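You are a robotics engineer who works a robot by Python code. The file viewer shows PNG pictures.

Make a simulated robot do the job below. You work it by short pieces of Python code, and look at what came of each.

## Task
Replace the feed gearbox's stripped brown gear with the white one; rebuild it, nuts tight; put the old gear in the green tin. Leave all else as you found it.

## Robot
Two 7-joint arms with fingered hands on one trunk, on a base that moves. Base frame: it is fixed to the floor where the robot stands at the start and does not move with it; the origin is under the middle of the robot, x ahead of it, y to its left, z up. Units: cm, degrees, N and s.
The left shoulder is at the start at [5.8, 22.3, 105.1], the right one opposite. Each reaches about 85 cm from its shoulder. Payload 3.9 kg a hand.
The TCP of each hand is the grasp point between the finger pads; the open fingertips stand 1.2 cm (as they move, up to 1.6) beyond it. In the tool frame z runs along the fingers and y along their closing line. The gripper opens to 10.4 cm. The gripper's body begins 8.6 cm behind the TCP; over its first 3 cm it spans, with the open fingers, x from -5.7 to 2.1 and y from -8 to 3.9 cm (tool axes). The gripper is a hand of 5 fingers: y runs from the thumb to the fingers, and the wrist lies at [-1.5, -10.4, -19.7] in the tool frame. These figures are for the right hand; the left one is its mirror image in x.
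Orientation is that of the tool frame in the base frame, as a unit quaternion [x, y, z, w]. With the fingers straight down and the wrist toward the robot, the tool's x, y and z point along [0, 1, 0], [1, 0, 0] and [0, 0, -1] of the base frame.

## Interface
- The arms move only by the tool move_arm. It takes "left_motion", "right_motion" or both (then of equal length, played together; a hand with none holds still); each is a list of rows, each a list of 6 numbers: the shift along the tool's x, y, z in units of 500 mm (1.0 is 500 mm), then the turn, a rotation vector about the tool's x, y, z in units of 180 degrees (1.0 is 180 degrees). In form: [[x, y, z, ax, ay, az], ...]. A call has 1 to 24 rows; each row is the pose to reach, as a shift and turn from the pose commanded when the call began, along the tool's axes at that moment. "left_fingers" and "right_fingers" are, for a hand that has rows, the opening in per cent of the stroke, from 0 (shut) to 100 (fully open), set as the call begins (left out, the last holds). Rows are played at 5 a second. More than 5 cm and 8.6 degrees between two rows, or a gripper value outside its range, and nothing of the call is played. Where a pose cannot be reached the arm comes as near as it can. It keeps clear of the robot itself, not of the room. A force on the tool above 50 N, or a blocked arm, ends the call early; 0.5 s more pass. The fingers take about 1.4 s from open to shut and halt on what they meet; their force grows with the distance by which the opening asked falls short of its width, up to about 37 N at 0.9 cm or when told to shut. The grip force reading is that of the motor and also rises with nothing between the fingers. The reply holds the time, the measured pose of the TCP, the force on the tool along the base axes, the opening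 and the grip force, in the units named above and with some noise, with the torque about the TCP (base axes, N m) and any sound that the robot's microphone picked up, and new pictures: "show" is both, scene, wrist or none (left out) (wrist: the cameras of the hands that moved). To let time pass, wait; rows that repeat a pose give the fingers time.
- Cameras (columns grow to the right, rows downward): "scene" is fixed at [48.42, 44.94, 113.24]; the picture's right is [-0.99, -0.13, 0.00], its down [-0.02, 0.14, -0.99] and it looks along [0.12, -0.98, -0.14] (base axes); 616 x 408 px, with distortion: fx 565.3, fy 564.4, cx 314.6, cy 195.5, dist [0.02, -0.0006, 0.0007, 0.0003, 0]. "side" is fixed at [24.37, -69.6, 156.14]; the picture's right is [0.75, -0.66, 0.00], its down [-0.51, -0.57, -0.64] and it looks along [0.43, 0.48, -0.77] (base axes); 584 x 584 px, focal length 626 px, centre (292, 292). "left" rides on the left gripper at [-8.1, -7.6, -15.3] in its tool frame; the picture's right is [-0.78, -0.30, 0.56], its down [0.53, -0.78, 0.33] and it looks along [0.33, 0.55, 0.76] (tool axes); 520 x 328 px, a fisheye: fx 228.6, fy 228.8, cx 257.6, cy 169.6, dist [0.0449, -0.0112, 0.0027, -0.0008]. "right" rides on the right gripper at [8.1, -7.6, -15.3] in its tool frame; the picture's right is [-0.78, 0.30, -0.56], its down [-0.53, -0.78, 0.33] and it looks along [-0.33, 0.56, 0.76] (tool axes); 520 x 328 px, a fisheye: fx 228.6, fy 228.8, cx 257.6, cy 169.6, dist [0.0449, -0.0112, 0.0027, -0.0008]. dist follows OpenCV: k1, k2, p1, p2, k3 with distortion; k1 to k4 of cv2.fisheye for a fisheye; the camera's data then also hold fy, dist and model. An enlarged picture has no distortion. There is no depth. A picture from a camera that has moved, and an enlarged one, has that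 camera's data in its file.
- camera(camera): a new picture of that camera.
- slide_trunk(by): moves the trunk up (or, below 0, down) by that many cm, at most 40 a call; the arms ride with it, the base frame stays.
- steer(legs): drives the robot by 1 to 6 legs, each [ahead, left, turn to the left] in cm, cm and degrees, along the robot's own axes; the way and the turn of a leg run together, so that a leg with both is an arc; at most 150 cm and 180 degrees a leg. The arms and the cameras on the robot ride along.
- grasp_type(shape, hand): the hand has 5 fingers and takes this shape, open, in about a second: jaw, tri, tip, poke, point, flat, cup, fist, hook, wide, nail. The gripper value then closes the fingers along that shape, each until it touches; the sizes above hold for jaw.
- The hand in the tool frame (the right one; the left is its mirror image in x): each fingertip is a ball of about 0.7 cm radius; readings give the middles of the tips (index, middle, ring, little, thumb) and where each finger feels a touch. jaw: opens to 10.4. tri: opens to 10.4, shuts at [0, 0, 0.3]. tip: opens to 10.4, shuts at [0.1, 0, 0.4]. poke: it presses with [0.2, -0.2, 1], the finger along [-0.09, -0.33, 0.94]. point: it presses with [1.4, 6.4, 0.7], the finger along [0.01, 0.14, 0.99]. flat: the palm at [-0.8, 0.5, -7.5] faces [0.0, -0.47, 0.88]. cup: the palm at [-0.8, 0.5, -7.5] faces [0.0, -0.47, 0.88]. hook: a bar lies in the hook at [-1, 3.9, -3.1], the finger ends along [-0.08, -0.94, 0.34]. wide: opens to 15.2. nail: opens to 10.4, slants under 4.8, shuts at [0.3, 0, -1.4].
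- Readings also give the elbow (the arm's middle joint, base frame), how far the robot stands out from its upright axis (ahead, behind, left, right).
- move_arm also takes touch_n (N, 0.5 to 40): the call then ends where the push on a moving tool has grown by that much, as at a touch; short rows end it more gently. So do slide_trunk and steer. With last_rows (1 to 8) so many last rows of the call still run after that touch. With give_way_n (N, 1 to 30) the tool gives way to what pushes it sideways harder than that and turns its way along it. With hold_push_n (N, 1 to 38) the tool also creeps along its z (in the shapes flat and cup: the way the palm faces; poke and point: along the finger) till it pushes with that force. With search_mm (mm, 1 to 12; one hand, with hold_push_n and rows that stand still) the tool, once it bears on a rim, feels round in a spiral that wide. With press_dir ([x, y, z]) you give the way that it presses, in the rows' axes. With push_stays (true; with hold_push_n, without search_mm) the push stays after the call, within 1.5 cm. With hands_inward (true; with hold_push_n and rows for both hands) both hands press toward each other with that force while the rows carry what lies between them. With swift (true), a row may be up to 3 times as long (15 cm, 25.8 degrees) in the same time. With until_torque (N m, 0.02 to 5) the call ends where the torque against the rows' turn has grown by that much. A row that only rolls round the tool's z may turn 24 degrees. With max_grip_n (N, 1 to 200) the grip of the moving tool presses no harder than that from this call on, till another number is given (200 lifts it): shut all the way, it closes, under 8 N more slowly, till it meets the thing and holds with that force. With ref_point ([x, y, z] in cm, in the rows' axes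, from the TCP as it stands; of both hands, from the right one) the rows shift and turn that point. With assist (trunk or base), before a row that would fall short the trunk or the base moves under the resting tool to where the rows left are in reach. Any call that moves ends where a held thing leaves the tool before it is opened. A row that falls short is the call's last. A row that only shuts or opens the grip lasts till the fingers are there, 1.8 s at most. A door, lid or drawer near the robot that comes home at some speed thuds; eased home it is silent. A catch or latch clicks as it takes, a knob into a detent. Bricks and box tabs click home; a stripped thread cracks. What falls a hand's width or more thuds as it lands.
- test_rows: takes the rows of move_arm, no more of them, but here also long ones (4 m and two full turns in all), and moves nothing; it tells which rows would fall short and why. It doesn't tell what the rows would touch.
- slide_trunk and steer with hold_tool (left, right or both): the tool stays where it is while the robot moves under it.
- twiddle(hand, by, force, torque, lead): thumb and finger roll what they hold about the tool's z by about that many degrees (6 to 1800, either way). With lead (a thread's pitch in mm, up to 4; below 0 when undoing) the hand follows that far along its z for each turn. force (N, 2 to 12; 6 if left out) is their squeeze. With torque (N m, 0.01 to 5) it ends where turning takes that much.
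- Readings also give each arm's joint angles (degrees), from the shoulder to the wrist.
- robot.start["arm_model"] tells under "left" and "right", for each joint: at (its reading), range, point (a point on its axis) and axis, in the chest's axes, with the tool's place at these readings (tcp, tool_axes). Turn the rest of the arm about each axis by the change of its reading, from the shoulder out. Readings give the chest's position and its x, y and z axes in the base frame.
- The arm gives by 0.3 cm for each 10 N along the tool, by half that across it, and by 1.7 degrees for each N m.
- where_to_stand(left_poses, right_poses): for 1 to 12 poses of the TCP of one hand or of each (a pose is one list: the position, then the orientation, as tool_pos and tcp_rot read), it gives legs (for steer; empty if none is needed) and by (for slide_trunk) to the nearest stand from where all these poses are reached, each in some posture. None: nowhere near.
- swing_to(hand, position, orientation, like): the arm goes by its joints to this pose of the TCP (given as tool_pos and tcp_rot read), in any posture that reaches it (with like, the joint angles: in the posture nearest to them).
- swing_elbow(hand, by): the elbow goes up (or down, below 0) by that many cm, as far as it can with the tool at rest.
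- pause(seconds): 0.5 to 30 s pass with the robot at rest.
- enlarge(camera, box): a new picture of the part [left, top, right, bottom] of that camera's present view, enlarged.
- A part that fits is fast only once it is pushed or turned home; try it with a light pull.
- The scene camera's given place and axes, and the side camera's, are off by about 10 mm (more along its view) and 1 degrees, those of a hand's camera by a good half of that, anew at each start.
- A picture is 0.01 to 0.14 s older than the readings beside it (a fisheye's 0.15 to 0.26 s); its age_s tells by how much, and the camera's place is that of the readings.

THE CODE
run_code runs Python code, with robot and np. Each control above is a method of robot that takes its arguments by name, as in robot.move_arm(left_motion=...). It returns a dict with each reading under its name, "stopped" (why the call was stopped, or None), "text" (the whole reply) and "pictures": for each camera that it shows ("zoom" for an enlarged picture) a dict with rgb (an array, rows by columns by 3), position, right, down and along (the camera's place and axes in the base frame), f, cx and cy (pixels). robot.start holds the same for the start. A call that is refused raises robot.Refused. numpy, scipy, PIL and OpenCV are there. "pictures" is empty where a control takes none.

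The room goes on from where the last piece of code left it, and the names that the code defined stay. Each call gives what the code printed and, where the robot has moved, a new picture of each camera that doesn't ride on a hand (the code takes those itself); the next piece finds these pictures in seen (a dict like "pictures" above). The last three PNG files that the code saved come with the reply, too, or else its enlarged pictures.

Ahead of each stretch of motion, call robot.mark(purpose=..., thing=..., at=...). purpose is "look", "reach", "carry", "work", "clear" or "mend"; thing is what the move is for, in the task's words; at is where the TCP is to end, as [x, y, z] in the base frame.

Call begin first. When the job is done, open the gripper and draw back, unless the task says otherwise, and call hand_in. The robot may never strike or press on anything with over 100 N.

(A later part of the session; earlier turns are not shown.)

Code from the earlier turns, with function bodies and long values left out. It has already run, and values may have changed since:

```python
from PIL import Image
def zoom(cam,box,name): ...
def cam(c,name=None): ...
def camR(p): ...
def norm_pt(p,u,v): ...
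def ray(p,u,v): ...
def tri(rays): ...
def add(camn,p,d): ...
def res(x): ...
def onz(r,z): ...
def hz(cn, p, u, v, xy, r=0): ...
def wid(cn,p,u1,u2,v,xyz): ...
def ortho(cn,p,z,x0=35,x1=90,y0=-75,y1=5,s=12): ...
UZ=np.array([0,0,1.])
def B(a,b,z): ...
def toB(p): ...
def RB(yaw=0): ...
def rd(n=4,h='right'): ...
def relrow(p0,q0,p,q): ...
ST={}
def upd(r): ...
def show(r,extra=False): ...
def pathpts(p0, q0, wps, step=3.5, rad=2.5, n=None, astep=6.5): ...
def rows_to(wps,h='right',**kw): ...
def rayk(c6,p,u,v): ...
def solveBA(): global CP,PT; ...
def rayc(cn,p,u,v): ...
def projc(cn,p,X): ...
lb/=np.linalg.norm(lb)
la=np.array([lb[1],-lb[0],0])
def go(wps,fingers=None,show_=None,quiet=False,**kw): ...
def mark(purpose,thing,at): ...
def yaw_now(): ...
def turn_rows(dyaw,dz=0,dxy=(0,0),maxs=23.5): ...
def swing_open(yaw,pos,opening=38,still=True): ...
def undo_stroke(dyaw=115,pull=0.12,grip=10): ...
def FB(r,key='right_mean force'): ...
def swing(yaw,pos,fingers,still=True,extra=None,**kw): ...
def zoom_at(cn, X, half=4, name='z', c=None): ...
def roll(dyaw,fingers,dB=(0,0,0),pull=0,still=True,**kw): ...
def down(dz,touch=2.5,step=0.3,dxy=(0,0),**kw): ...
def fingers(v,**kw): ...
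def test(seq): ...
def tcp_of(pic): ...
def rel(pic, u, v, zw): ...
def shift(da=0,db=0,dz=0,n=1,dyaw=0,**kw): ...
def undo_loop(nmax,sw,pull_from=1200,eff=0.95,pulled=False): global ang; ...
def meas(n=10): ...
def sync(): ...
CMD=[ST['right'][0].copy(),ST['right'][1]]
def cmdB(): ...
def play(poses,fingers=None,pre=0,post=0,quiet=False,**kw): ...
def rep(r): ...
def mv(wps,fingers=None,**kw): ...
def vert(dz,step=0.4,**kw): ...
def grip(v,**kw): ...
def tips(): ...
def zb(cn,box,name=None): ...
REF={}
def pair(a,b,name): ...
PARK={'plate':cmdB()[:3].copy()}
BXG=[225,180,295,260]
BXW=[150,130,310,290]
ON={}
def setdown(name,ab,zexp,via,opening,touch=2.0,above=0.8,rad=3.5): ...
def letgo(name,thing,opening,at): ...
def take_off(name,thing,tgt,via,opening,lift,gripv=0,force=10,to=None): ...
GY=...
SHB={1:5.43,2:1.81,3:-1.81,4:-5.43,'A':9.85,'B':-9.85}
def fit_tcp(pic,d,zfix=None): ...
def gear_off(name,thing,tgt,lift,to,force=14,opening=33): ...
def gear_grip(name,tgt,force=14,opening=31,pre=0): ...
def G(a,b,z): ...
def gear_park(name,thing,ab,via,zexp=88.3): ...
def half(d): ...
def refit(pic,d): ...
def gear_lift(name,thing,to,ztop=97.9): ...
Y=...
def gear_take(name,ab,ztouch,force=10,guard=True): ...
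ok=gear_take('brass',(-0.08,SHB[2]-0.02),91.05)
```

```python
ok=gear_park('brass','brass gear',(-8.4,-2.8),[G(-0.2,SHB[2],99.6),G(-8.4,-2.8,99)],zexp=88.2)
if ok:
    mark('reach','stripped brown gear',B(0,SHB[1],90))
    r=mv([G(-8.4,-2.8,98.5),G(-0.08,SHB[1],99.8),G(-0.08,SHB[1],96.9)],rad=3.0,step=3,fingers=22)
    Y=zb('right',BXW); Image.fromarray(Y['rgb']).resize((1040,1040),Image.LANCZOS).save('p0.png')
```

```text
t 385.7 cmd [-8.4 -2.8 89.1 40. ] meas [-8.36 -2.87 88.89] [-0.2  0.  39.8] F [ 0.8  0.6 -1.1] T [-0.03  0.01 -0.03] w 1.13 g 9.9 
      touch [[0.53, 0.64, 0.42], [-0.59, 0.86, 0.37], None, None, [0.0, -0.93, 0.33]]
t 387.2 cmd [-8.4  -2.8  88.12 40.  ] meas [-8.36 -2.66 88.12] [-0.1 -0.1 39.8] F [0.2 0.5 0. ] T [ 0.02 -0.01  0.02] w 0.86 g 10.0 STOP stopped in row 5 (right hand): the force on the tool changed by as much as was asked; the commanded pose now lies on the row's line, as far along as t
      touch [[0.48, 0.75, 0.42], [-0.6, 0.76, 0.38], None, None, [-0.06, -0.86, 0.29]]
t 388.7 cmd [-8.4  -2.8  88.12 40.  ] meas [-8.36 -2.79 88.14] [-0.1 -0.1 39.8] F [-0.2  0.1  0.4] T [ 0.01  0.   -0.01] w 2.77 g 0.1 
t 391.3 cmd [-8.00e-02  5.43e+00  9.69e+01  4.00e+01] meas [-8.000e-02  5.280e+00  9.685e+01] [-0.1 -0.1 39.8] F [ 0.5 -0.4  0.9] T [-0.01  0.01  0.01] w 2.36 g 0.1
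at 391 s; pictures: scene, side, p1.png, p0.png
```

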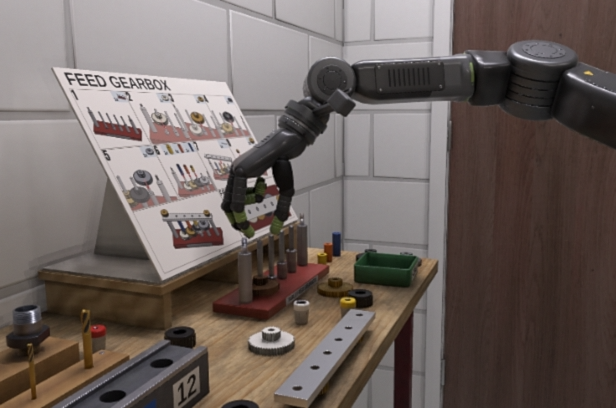

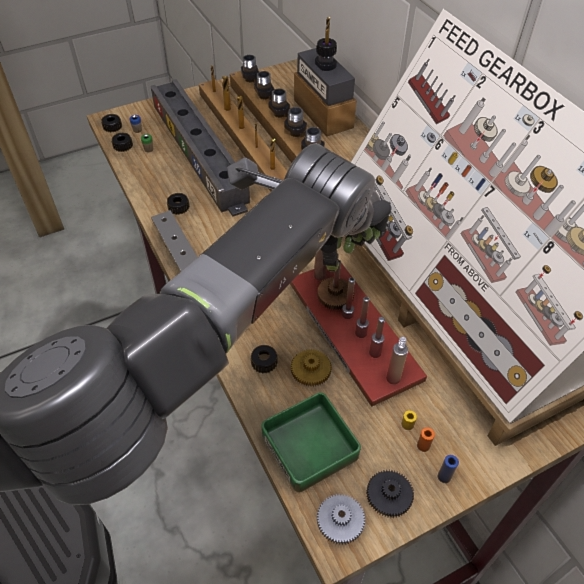

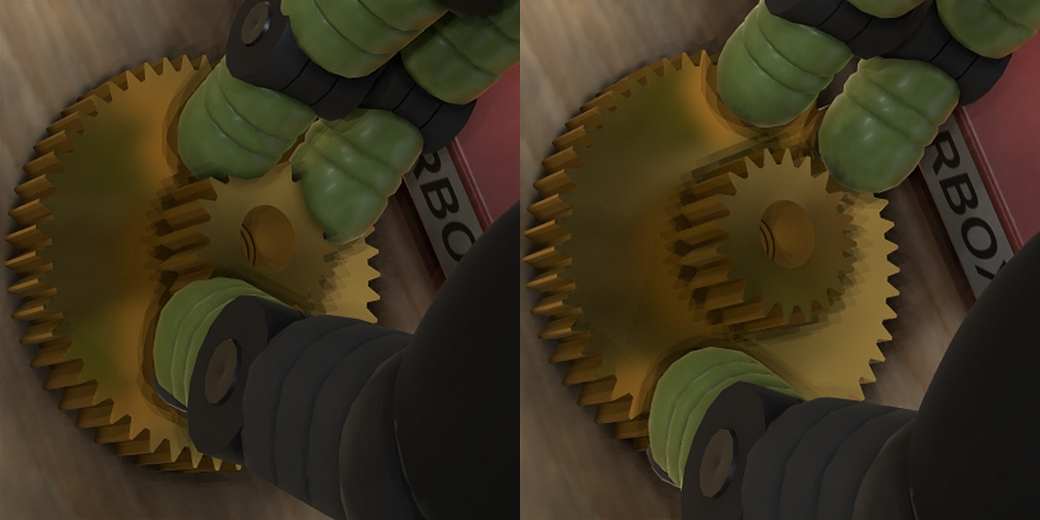

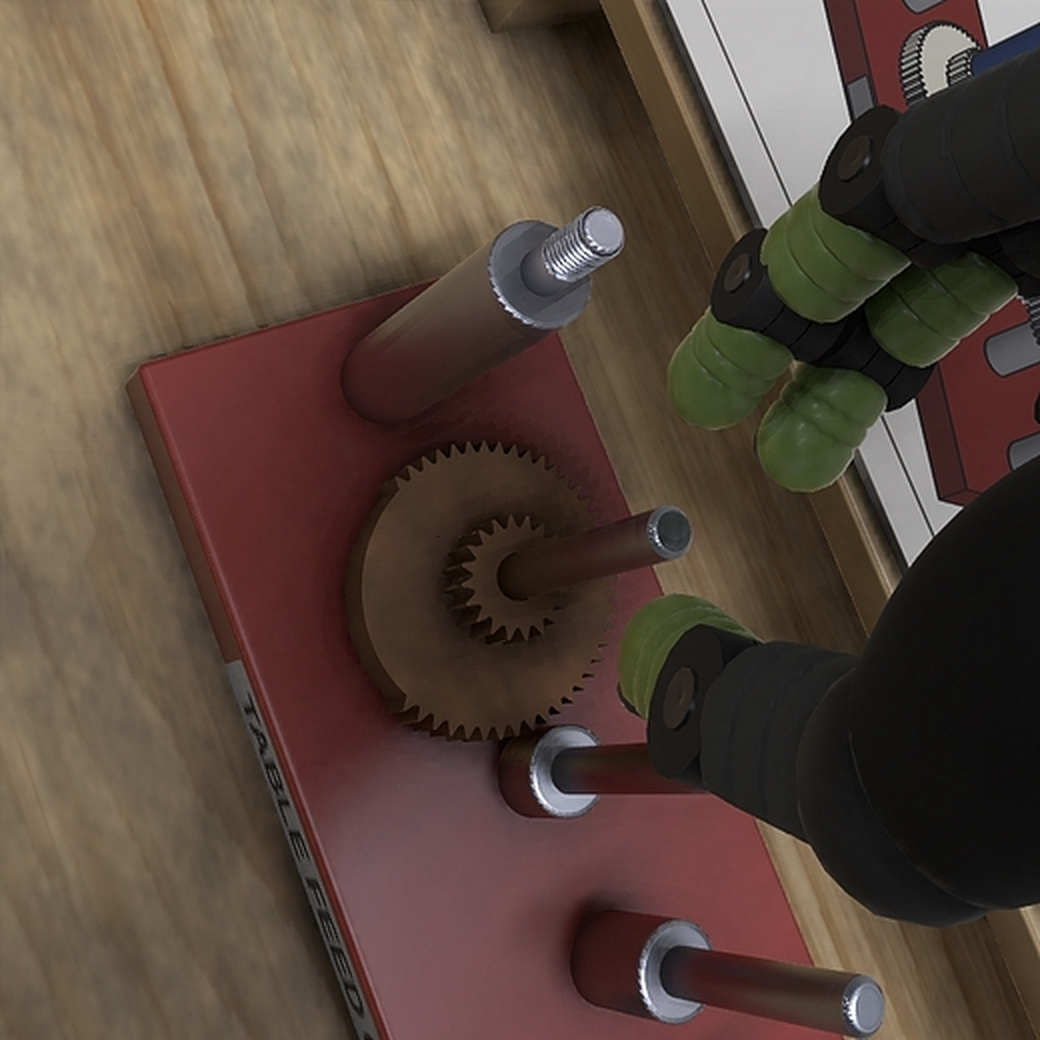

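```python
refit(Y,{1:(671,532),3:(864,1005),'A':(602,231)})
r=play([G(-0.08,SHB[1]-0.02,95.8),G(-0.08,SHB[1]-0.02,94.6)],quiet=True)
ok=gear_take('brown',(-0.08,SHB[1]-0.02),90.0); print(ok)
if ok: r=gear_lift('brown','stripped brown gear',B(-14,-12.2,88.4))
```

```text
vision [-0.33  5.38 97.12] [0.019 0.008 0.012] cmd [-8.00e-02  5.43e+00  9.69e+01]
t 395.3 cmd [-8.000e-02  5.410e+00  9.006e+01  4.000e+01] meas [ 0.24  5.48 90.06] [-0.3 -0.1 39.8] F [0.9 0.  1.2] T [-0.04  0.   -0.03] w 2.43 g 0.0 STOP stopped in row 13 (right hand): the force on the tool changed by as much as was asked; the commanded pose now lies on the row's line, as far along as 
      touch [None, None, None, None, [0.34, -2.2, 1.21]]
t 397.2 cmd [-8.000e-02  5.410e+00  9.007e+01  4.000e+01] meas [ 0.22  5.49 90.07] [-0.3 -0.1 39.8] F [0.6 0.2 3.1] T [ 0.01 -0.01  0.03] w 1.11 g 10.1 
      touch [[0.66, 0.58, 0.52], [-0.72, 0.61, 0.4], None, None, [0.02, -1.18, 0.39]]
[[0.91, 0.94, 0.45], [-0.87, 0.93, 0.43], [-2.49, -0.68, -6.25], [-3.6, -0.83, -6.78], [0.0, -1.78, 0.31]]
True
t 401.0 cmd [-8.00e-02  5.41e+00  9.79e+01  4.00e+01] meas [ 0.28  5.5  97.7 ] [-0.3 -0.1 39.8] F [-0.4  0.2 -0.4] T [ 0.03 -0.    0.01] w 1.07 g 10.3 
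      touch [[0.6, 0.52, 0.46], [-0.58, 0.57, 0.4], None, None, [-0.07, -1.11, 0.32]]
[[0.86, 0.98, 0.4], [-0.87, 0.93, 0.43], [-2.62, -0.46, -6.44], [-3.7, -0.51, -7.05], [0.0, -1.65, 0.35]]
at 401 s; pictures: scene, side, p2.png, p0.png
```

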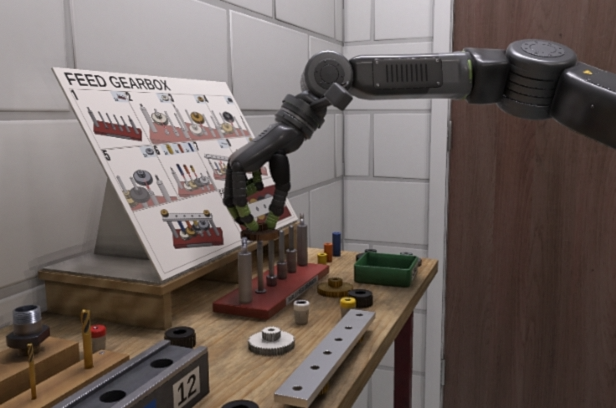

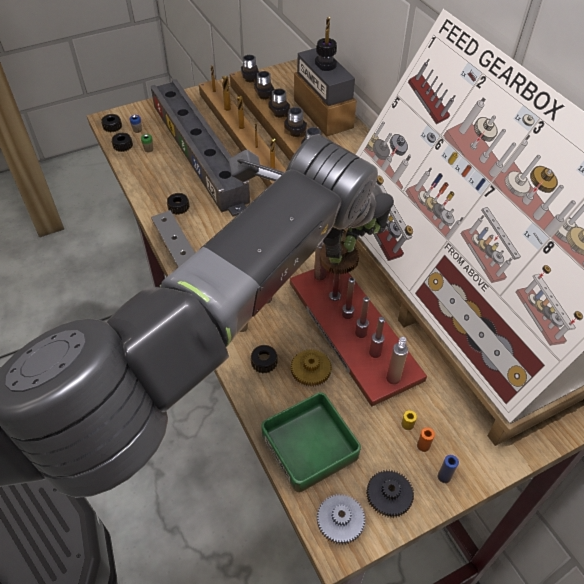

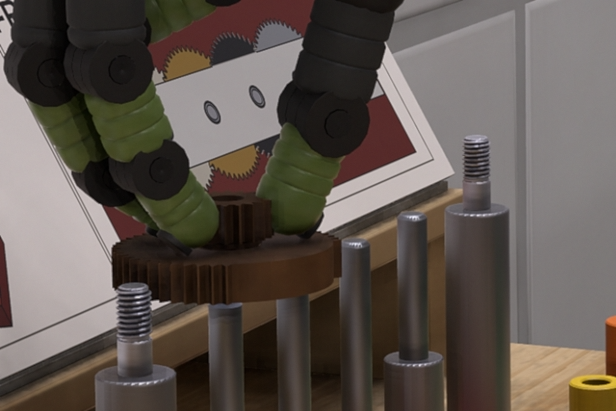

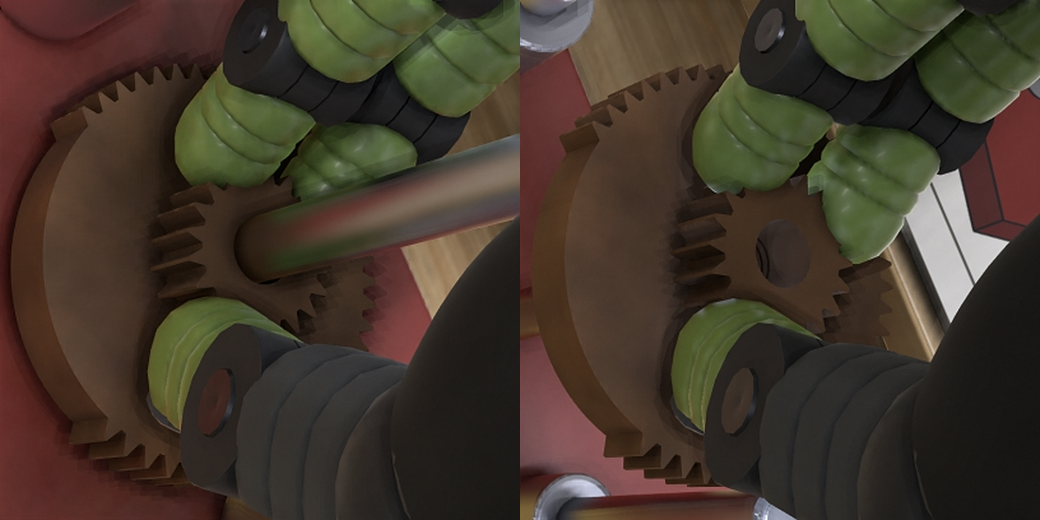

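```python
zt=zoom('side',[255,385,370,500],'zt'); zs=zoom('scene',[335,240,438,309],'zs')
for zz in (88.3,88.8): print(zz,[toB(onz(rayc('side',seen['side'],u,v),zz)).round(2)[:2] for u,v in [(323,394),(360,447),(297,486),(262,427)]])
```

```text
zt (584, 584, 3) {'position': array([ 24.37, -69.6 , 156.14]), 'right': array([ 0.7471, -0.6647,  0.    ]), 'down': array([-0.5109, -0.5742, -0.6398]), 'along': array([ 0.4253,  0.478 , -0.7686]), 'f': 3176.8, 'cx': 187.9, 'cy': -472.3, 'age_s': 0.031}
zs (411, 616, 3) {'position': array([ 48.42,  44.94, 113.24]), 'right': array([-0.992 , -0.1263,  0.    ]), 'down': array([-0.0181,  0.1424, -0.9896]), 'along': array([ 0.125 , -0.9817, -0.1435]), 'f': 3362.4, 'cx': -119.2, 'cy': -264.6, 'age_s': 0.05}
88.3 [array([-9.36, -8.  ]), array([ -8.92, -16.25]), array([-17.73, -17.11]), array([-18.12,  -8.67])]
88.8 [array([-9.52, -8.25]), array([ -9.09, -16.43]), array([-17.84, -17.29]), array([-18.22,  -8.92])]
at 401 s; pictures: zt.png, zs.png
```

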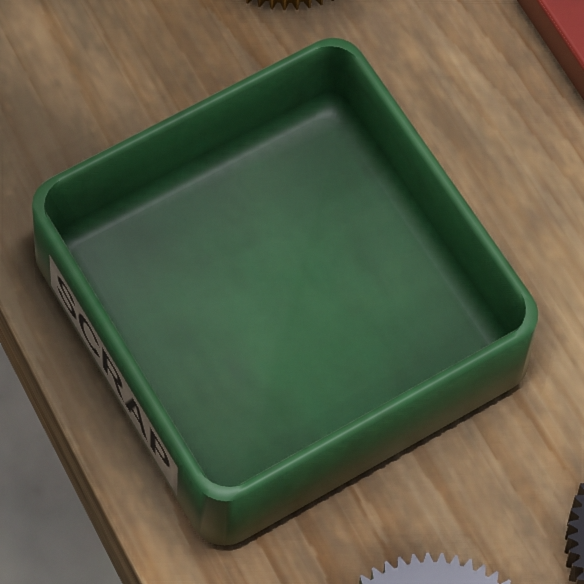

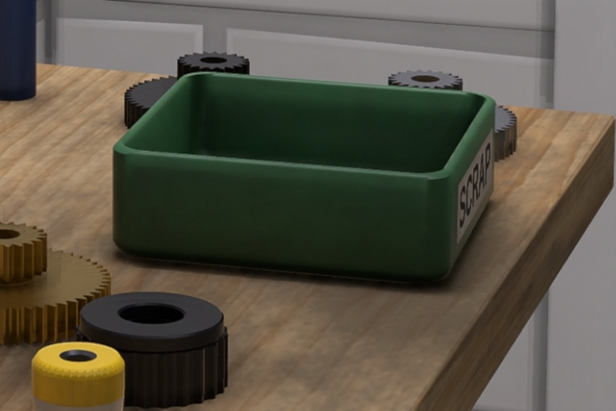

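```python
ok=gear_park('brown','stripped brown gear',(-14.1,-13.0),[G(-0.3,SHB[1],99.8),G(-8,-3,99),G(-14.1,-13,95)],zexp=88.45)
if ok:
    mark('reach','white gear',B(-7.94,18.38,88.2))
    r=mv([G(-14.1,-13,95),G(-11,3,97),G(-7.9,18.38,95),G(-7.9,18.38,90.2)],rad=3.5,step=3.2,fingers=22)
    Y=zb('right',BXG,'p0'); s=zoom_at('scene',B(-7.9,18.4,88.5),4,'p2')
```

```text
t 404.8 cmd [-14.1  -13.    89.35  40.  ] meas [-13.57 -12.95  89.2 ] [-0.3 -0.1 39.8] F [ 0.7 -1.   0.5] T [0.02 0.03 0.01] w 1.06 g 10.3 
      touch [[0.55, 0.43, 0.4], [-0.55, 0.57, 0.37], None, None, [-0.02, -1.16, 0.3]]
t 406.3 cmd [-14.1  -13.    88.55  40.  ] meas [-13.82 -12.91  88.55] [-0.2  0.  39.8] F [0.4 0.4 0.8] T [-0.06  0.02  0.01] w 1.06 g 10.0 STOP stopped in row 5 (right hand): the force on the tool changed by as much as was asked; the commanded pose now lies on the row's line, as far along as t
      touch [[0.54, 0.52, 0.45], [-0.68, 0.57, 0.34], None, None, [-0.05, -1.18, 0.38]]
t 408.6 cmd [-14.1  -13.    88.55  40.  ] meas [-13.87 -12.92  88.57] [-0.1 -0.2 39.8] F [ 0.1 -0.   1.2] T [-0.03  0.    0.  ] w 2.5 g 0.0 
      touch [[1.16, 2.05, 1.22], None, None, None, [0.43, -2.38, 1.23]]
t 413.1 cmd [-7.9  18.38 90.2  40.  ] meas [-7.49 18.5  89.96] [-0.2 -0.1 39.8] F [-0.5 -0.2 -0.7] T [0.03 0.01 0.02] w 2.17 g 0.1
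at 413 s; pictures: scene, side, p1.png, p0.png, p2.png
```

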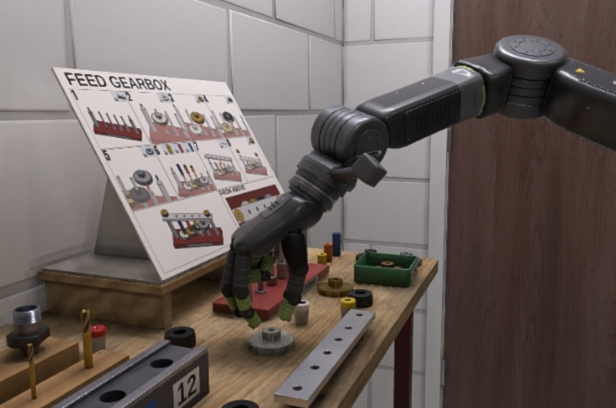

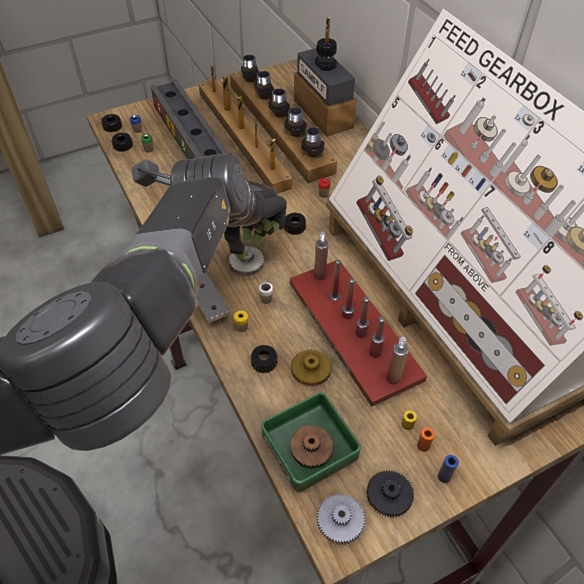

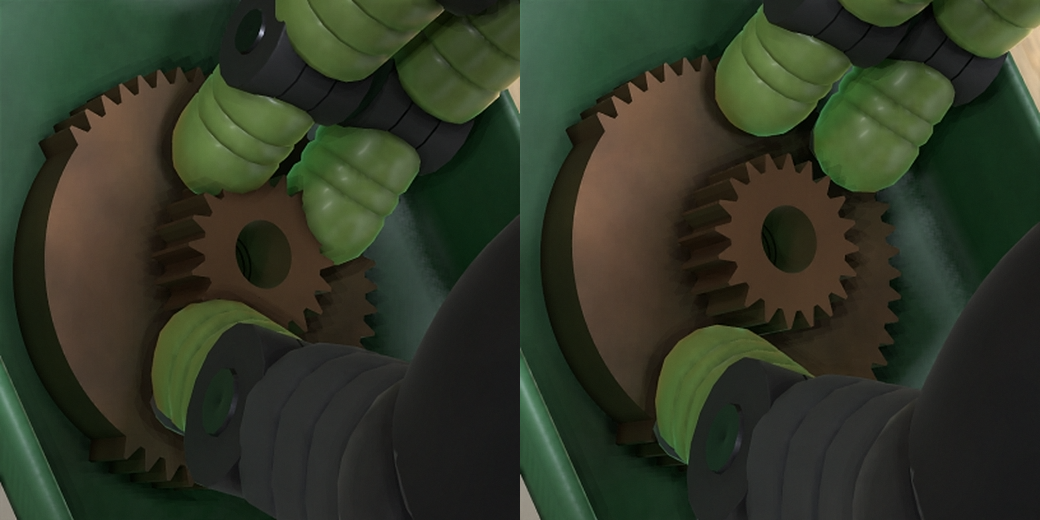

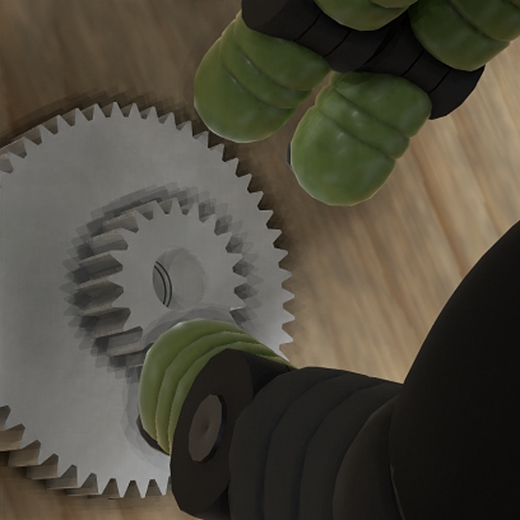

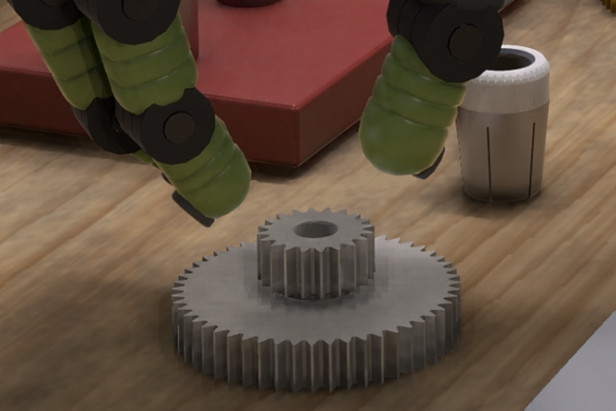

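```python
def toolpt(pic,u,v,zt):
    p,q=tcp_of(pic); o,d=rayc('right',pic,u,v); o=q.inv().apply(o-p); d=q.inv().apply(d)
    return o+d*(zt-o[2])/d[2]
print('held ref',toolpt(REF['grey_up'],259,233,0.07).round(2),toolpt(REF['black_up'],259,234,0.07).round(2),toolpt(REF['brass_up'],267,234,0.0).round(2),'brown',toolpt(REF['brown_up'],263,253,0.07).round(2))
print(toB(tcp_of(Y)[0]))
for zt_ in (1.7,1.9,2.1): print(zt_,toolpt(Y,179,278,zt_).round(2))
# depth from the pinion's width
def depth_from_pair(pic,p1,p2,D):
    zs=np.linspace(-3,6,901); e=[np.linalg.norm(toolpt(pic,*p1,zz)-toolpt(pic,*p2,zz))-D for zz in zs[::30]]
    return np.interp(0,e,zs[::30])
print('wheel width, held brass',np.linalg.norm(toolpt(REF['grey_rel'],172,52,1.2)-toolpt(REF['grey_rel'],262,237,1.2)))
p,q=ST['right']; ft=np.array(ST['r']['right_fingertips']); print(projc('scene',s,[p+q.apply(ft[i]) for i in (0,4)]).round(0))
print(toB(onz(rayc('scene',s,316,230),88.2)))
```

```text
held ref [0.06 0.07 0.07] [0.05 0.06 0.07] [-0.02  0.08  0.  ] brown [-0.09 -0.14  0.07]
[-7.50058615 18.60622988 90.02962177]
1.7 [ 0.08 -0.32  1.7 ]
1.9 [-0.02 -0.24  1.9 ]
2.1 [-0.11 -0.16  2.1 ]
wheel width, held brass 2.7927587916529575
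[[208. 178.]
 [385. 139.]]
[-8.09478192 18.64793491 88.2       ]
at 413 s; pictures: none, as the robot has not moved
```

```python
def tool2b(x,y): 
    v=RB(GY).apply([x,y,0]); return np.array([v@la,v@lb])
ab=cmdB()[:2]+tool2b(0.0,-0.33); print(ab)
r=play([G(*ab,89.8)],quiet=True)
ok=gear_take('white',tuple(ab),88.2); print(ok)
```

```text
[-8.15279467 18.16788009]
t 415.5 cmd [-8.15 18.17 88.18 40.  ] meas [-7.83 18.15 88.18] [-0.3 -0.1 39.9] F [-0.4  0.   1.3] T [ 0.   -0.01  0.01] w 2.2 g 0.1 STOP stopped in row 7 (right hand): the force on the tool changed by as much as was asked; the commanded pose now lies on the row's line, as far along as t
      touch [[1.15, 1.89, 1.24], None, None, None, [0.42, -2.24, 1.17]]
t 417.2 cmd [-8.15 18.17 88.14 40.  ] meas [-7.83 18.13 88.14] [-0.3 -0.1 39.9] F [-0.2 -0.2  3.3] T [-0.02  0.    0.  ] w 1.13 g 9.8 
      touch [[0.54, 0.95, 0.62], [-0.51, 0.79, 0.41], None, None, [0.12, -0.93, 0.48]]
[[0.88, 1.21, 0.43], [-0.94, 1.04, 0.35], [-2.56, -0.63, -6.29], [-3.58, -0.75, -6.77], [-0.01, -1.38, 0.33]]
True
at 417 s; pictures: scene, side, p0.png
```

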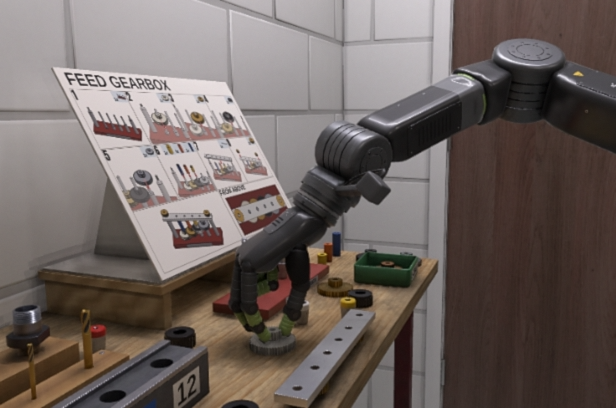

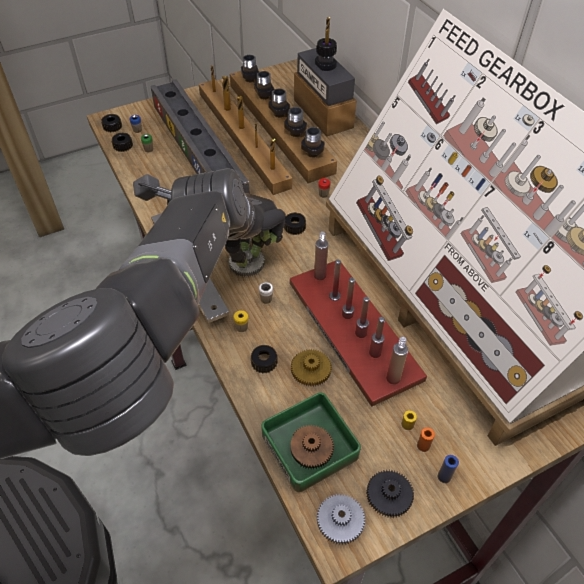

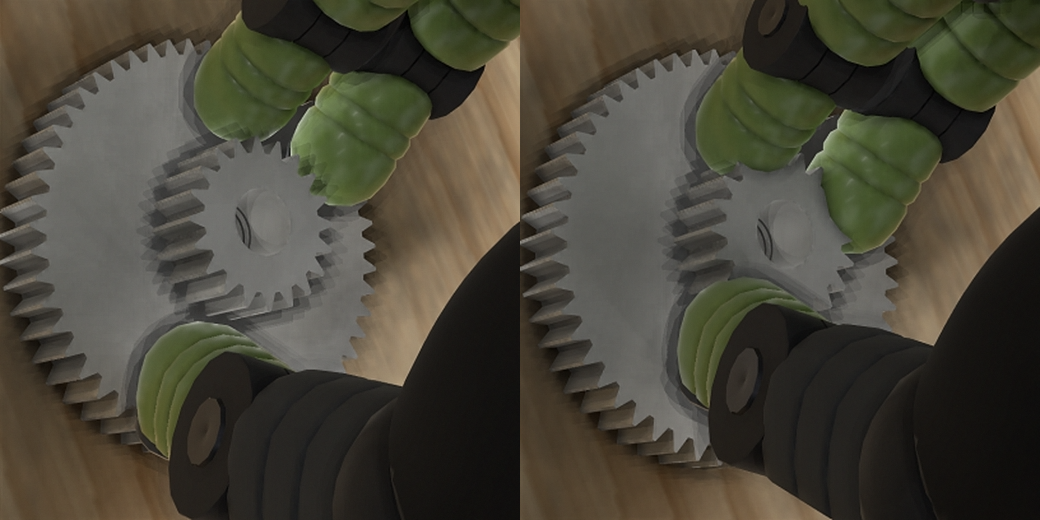

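```python
mark('carry','white gear',B(0,SHB[1],90))
r=mv([G(*ab,96),G(-5,9,100),G(-0.25,5.25,100),G(-0.25,5.25,97.75)],rad=3,step=2.8,post=1)
BXH=[140,110,340,310]
def look(name=None,sbox=[222,195,325,264]):
    global Yh,Yg,Ys
    Yh=zb('right',BXH); Yg=zb('right',BXG); Ys=zb('scene',sbox)
    Image.fromarray(Yh['rgb']).resize((1040,1040),Image.LANCZOS).save('p0.png')
    Image.fromarray(Yg['rgb']).save('p1.png')
    Image.fromarray(Ys['rgb']).resize((1232,822),Image.LANCZOS).save('p2.png')
look()
```

```text
t 420.2 cmd [-0.25  5.25 97.75 40.  ] meas [-3.000e-02  5.240e+00  9.768e+01] [-0.3 -0.1 39.9] F [-0.6 -0.5 -0.2] T [ 0.   -0.05  0.02] w 1.04 g 9.8 
      touch [[0.54, 0.87, 0.39], [-0.67, 0.83, 0.33], None, None, [-0.02, -0.93, 0.36]]
at 420 s; pictures: scene, side, p0.png, p1.png, p2.png
```

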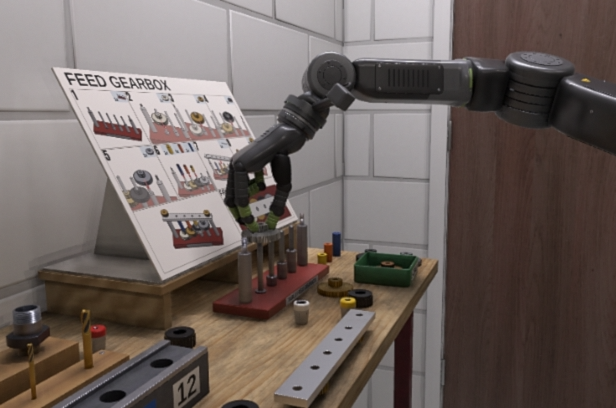

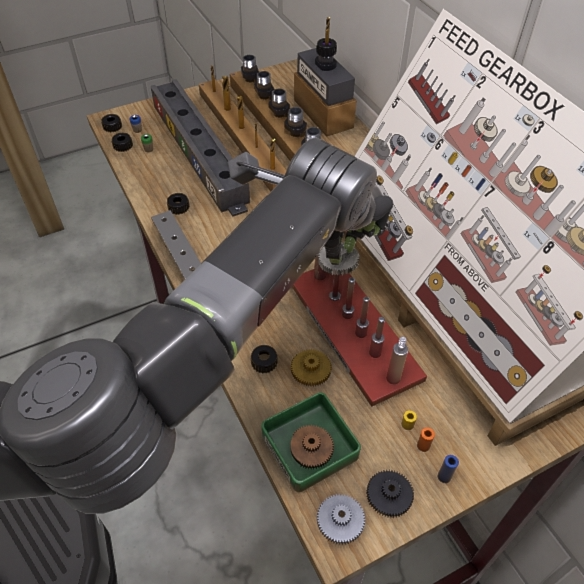

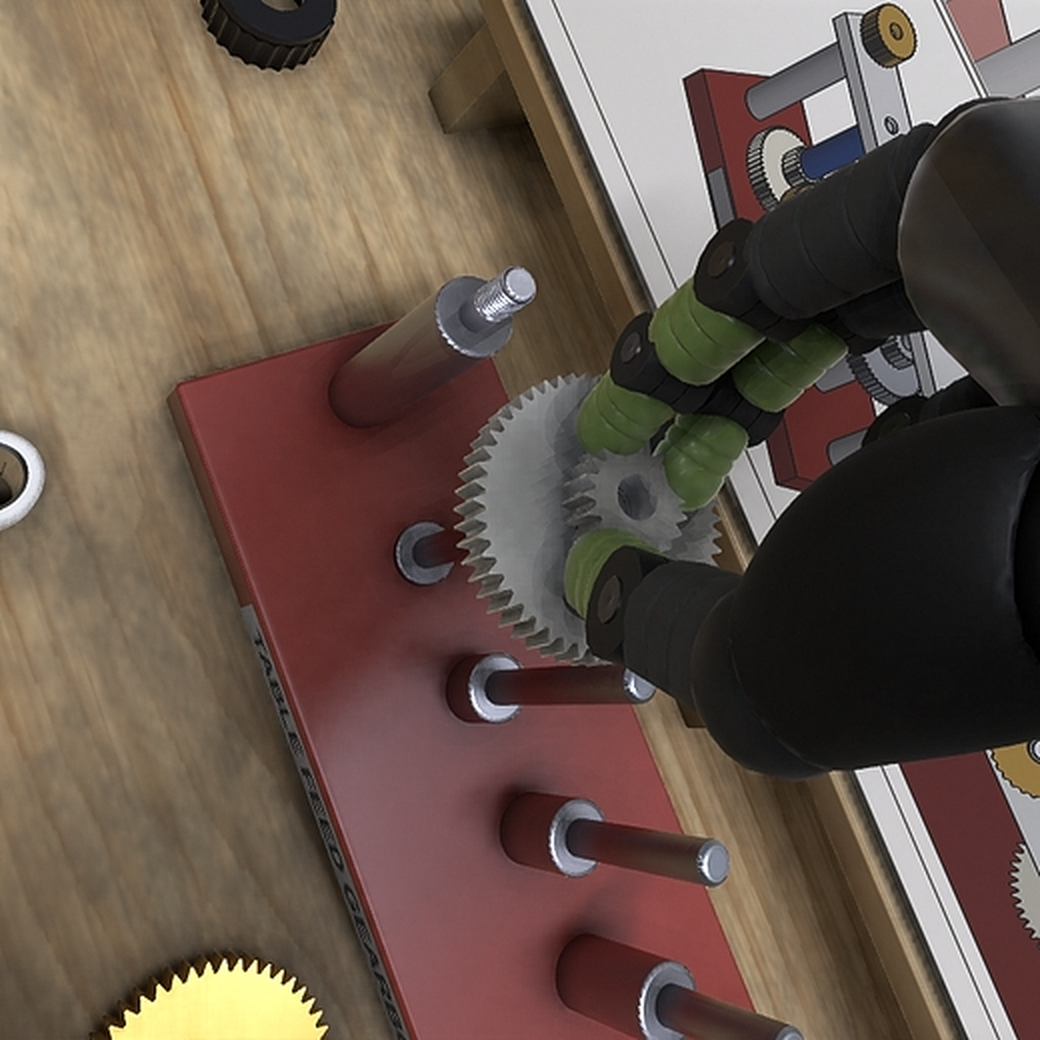

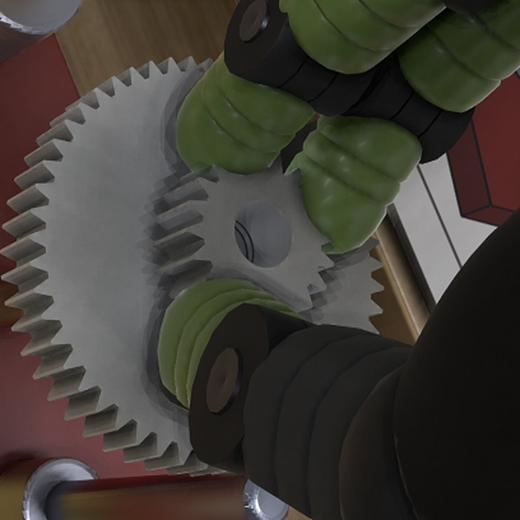

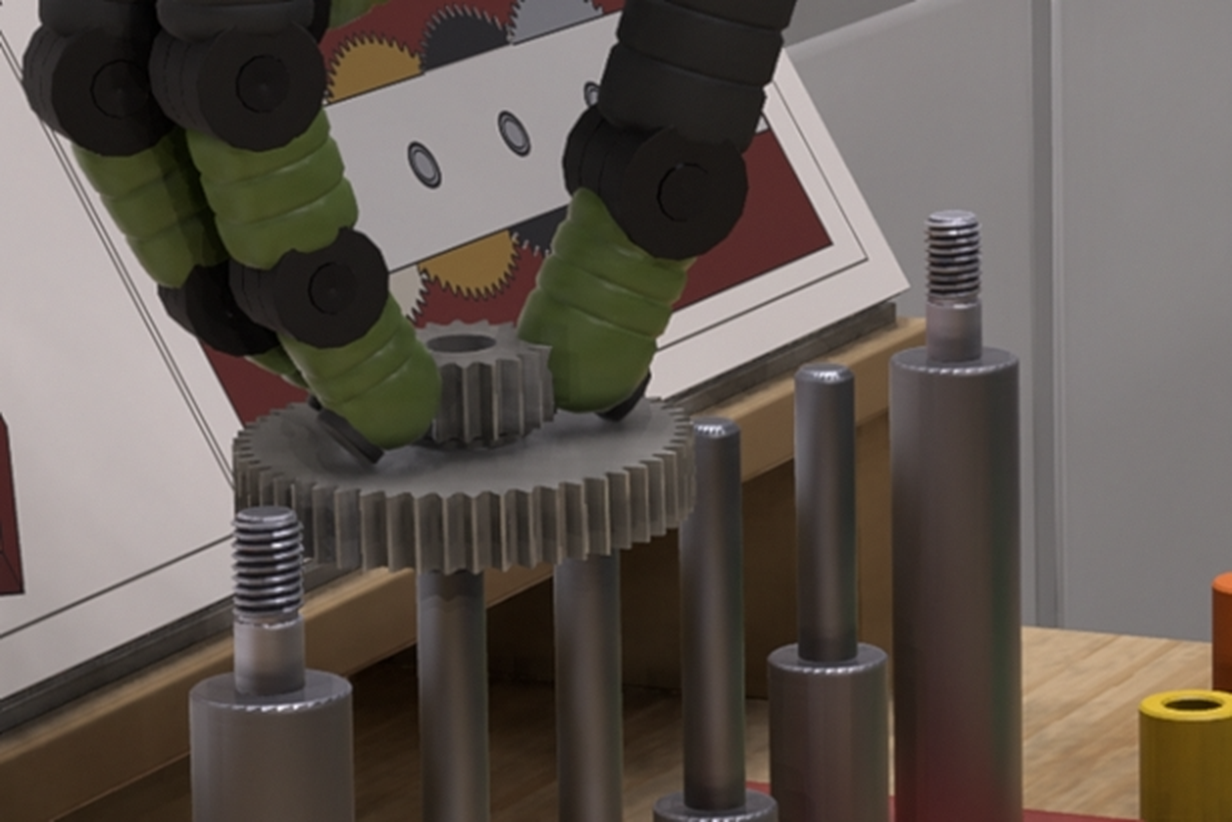

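```python
def align(k,d,bore,sc_edges,sc_shaft,zt=0.05):
    v,e=fit_tcp(Yh,half(d)); tp=toolpt(Yg,*bore,zt); p,q=tcp_of(Yg)
    w=q.apply(tp); g=v+np.array([w@la,w@lb,w[2]])
    eh=g[:2]-np.array([0,SHB[k]])
    X=B(0,SHB[k],95.5); o=np.array(Ys['position']); dist=(X-o)@Ys['along']
    es=(np.mean(sc_edges)-np.mean(sc_shaft))/2/Ys['f']*dist
    dv=(X-o); dv[2]=0; dv/=np.linalg.norm(dv); rt=np.cross(dv,UZ); rb=np.array([rt@la,rt@lb])
    print('tcp',v,e,'tool pt',tp.round(2),'hand err',eh.round(2),'along scene right',round(eh@rb,2),'scene err',round(es,2),'rb',rb.round(2))
    ef=eh+rb*(es-eh@rb)*0.8
    print('err',ef.round(2)); return ef,v
ef,v=align(1,{'A':(517,285),3:(713,861),2:(641,683)},(263,235),(233,696),(417,486))
```

```text
tcp [-0.18  5.24 97.64] [0.014 0.02  0.028] tool pt [0.01 0.06 0.05] hand err [-0.13 -0.14] along scene right 0.19 scene err 0.15 rb [-0.89 -0.46]
err [-0.11 -0.13]
at 420 s; pictures: none, as the robot has not moved
```

```python
def slide_on(ef,zend,touch=4,first=0.1,step=0.4,fine=3):
    ab=cmdB()[:2]-ef; q=CMD[1]; z0=CMD[0][2]
    zs=[z0-first]+[z0-first-0.25*(i+1) for i in range(fine)]
    n=int(min(24-len(zs),np.ceil((zs[-1]-zend)/step))); zs+=list(np.linspace(zs[-1],zend,n+1)[1:])
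    r=play([(B(*ab,zz),q) for zz in zs],touch_n=touch)
    if r['stopped']: CMD[:]=[B(*ab,ST['right'][0][2]),q]
    return r
r=slide_on(ef,89.7); tips()
look(sbox=[222,235,325,304])
```

```text
t 425.5 cmd [5.000e-02 5.380e+00 8.996e+01 3.995e+01] meas [5.000e-02 5.380e+00 8.996e+01] [-0.3 -0.1 39.9] F [0.1 1.2 1.2] T [-0.    0.02  0.  ] w 1.13 g 9.9 STOP stopped in row 23 (right hand): the force on the tool changed by as much as was asked; the commanded pose now lies on the row's line, as far along as 
      touch [[0.61, 0.8, 0.4], [-0.47, 0.79, 0.4], None, None, [0.13, -0.88, 0.36]]
[[0.92, 1.12, 0.39], [-0.94, 1.04, 0.35], [-2.48, -0.34, -6.56], [-3.71, -0.51, -7.03], [0.08, -1.38, 0.32]]
at 426 s; pictures: scene, side, p0.png, p1.png, p2.png
```

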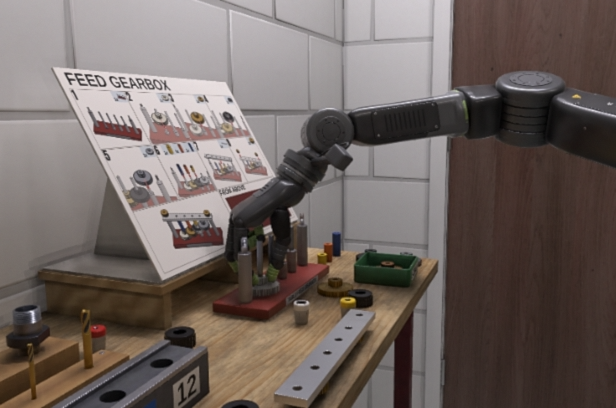

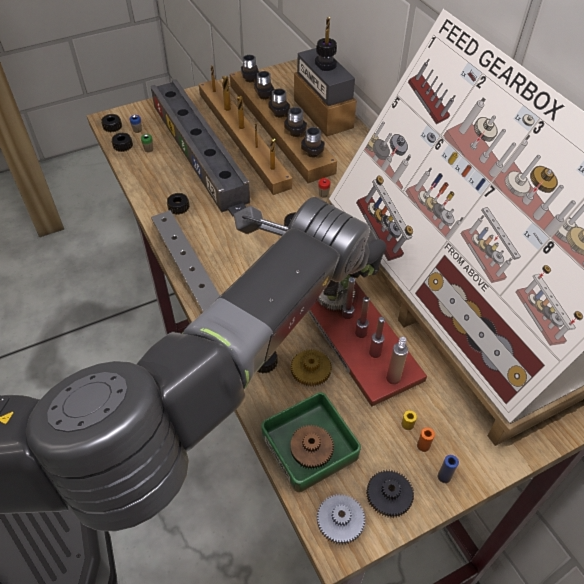

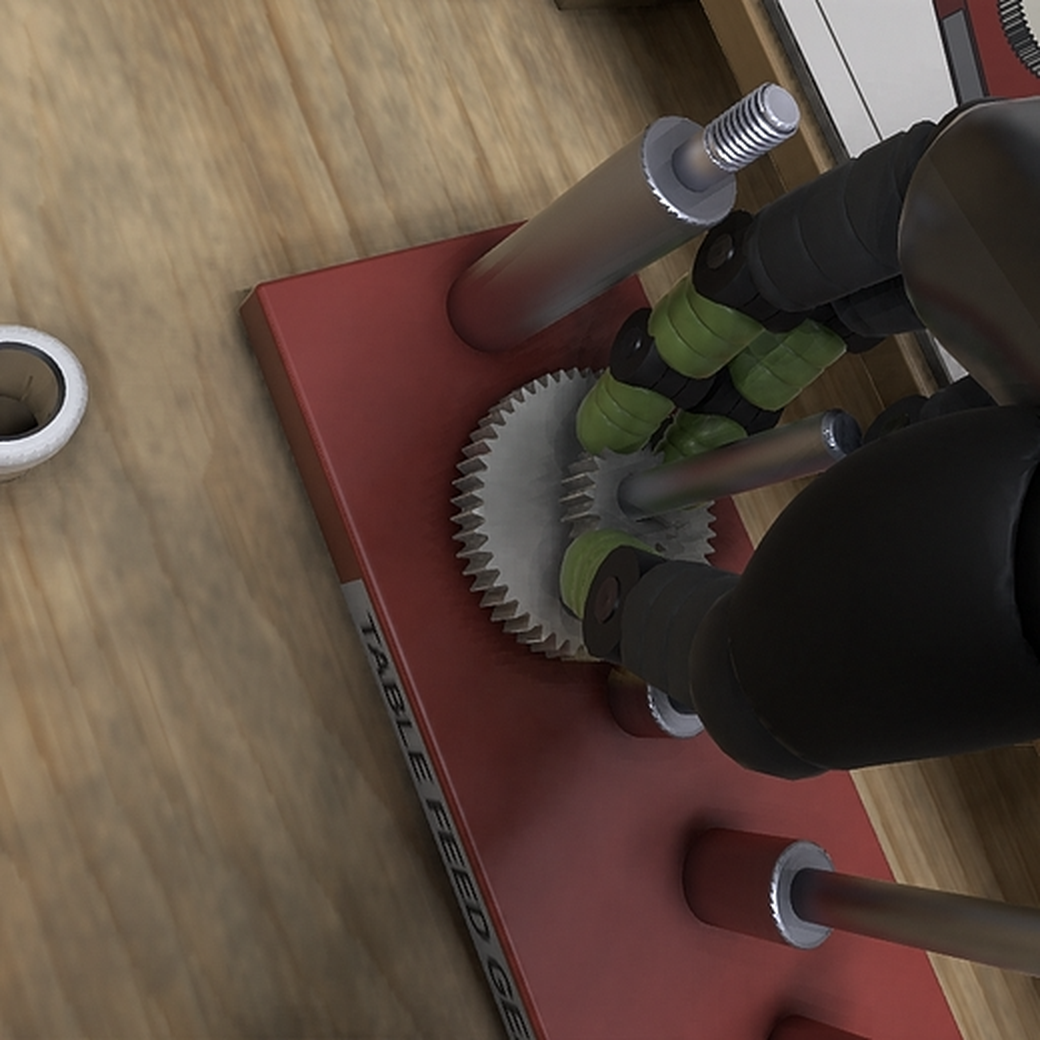

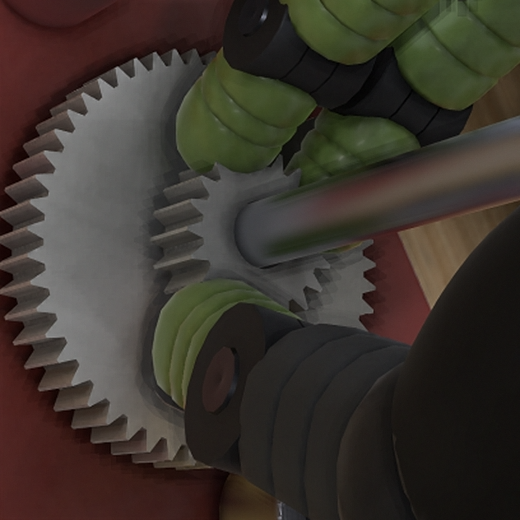

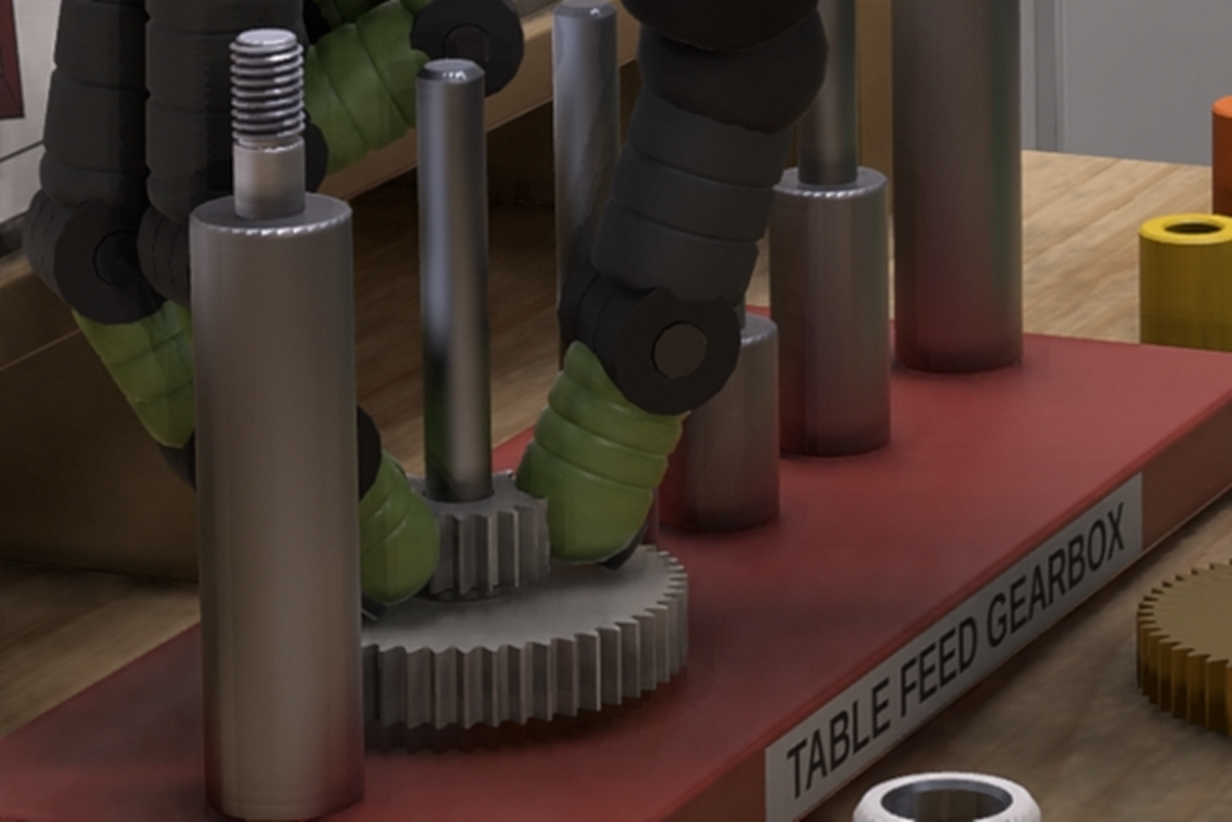

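```python
mark('clear','white gear',B(0,SHB[1],98))
r=grip(24)
pb=PARK['brass']
mark('reach','brass gear',B(*pb))
r=mv([G(*cmdB()[:2],99.2),G(pb[0]-0.1,pb[1],98),G(pb[0]-0.1,pb[1],89.9)],rad=2.0,step=3,fingers=22)
Y=zb('right',BXG,'p0'); print(toB(tcp_of(Y)[0]).round(2)); s=zb('scene',[222,235,325,304],'p2')
```

```text
t 427.0 cmd [-0.14  5.38 89.96 40.  ] meas [6.000e-02 5.390e+00 8.995e+01] [-0.3 -0.1 39.9] F [-0.1  0.1  0.8] T [-0.01  0.04  0.01] w 2.69 g 0.0 
      touch [[1.25, 2.14, 1.18], None, None, None, None]
t 430.4 cmd [-8.5 -2.8 89.9 40. ] meas [-8.11 -2.65 89.98] [-0.2 -0.1 39.9] F [ 0.2  1.3 -0.6] T [0.01 0.   0.  ] w 2.27 g 0.1 
[-8.15 -2.64 90.07]
at 430 s; pictures: scene, side, p0.png, p2.png
```

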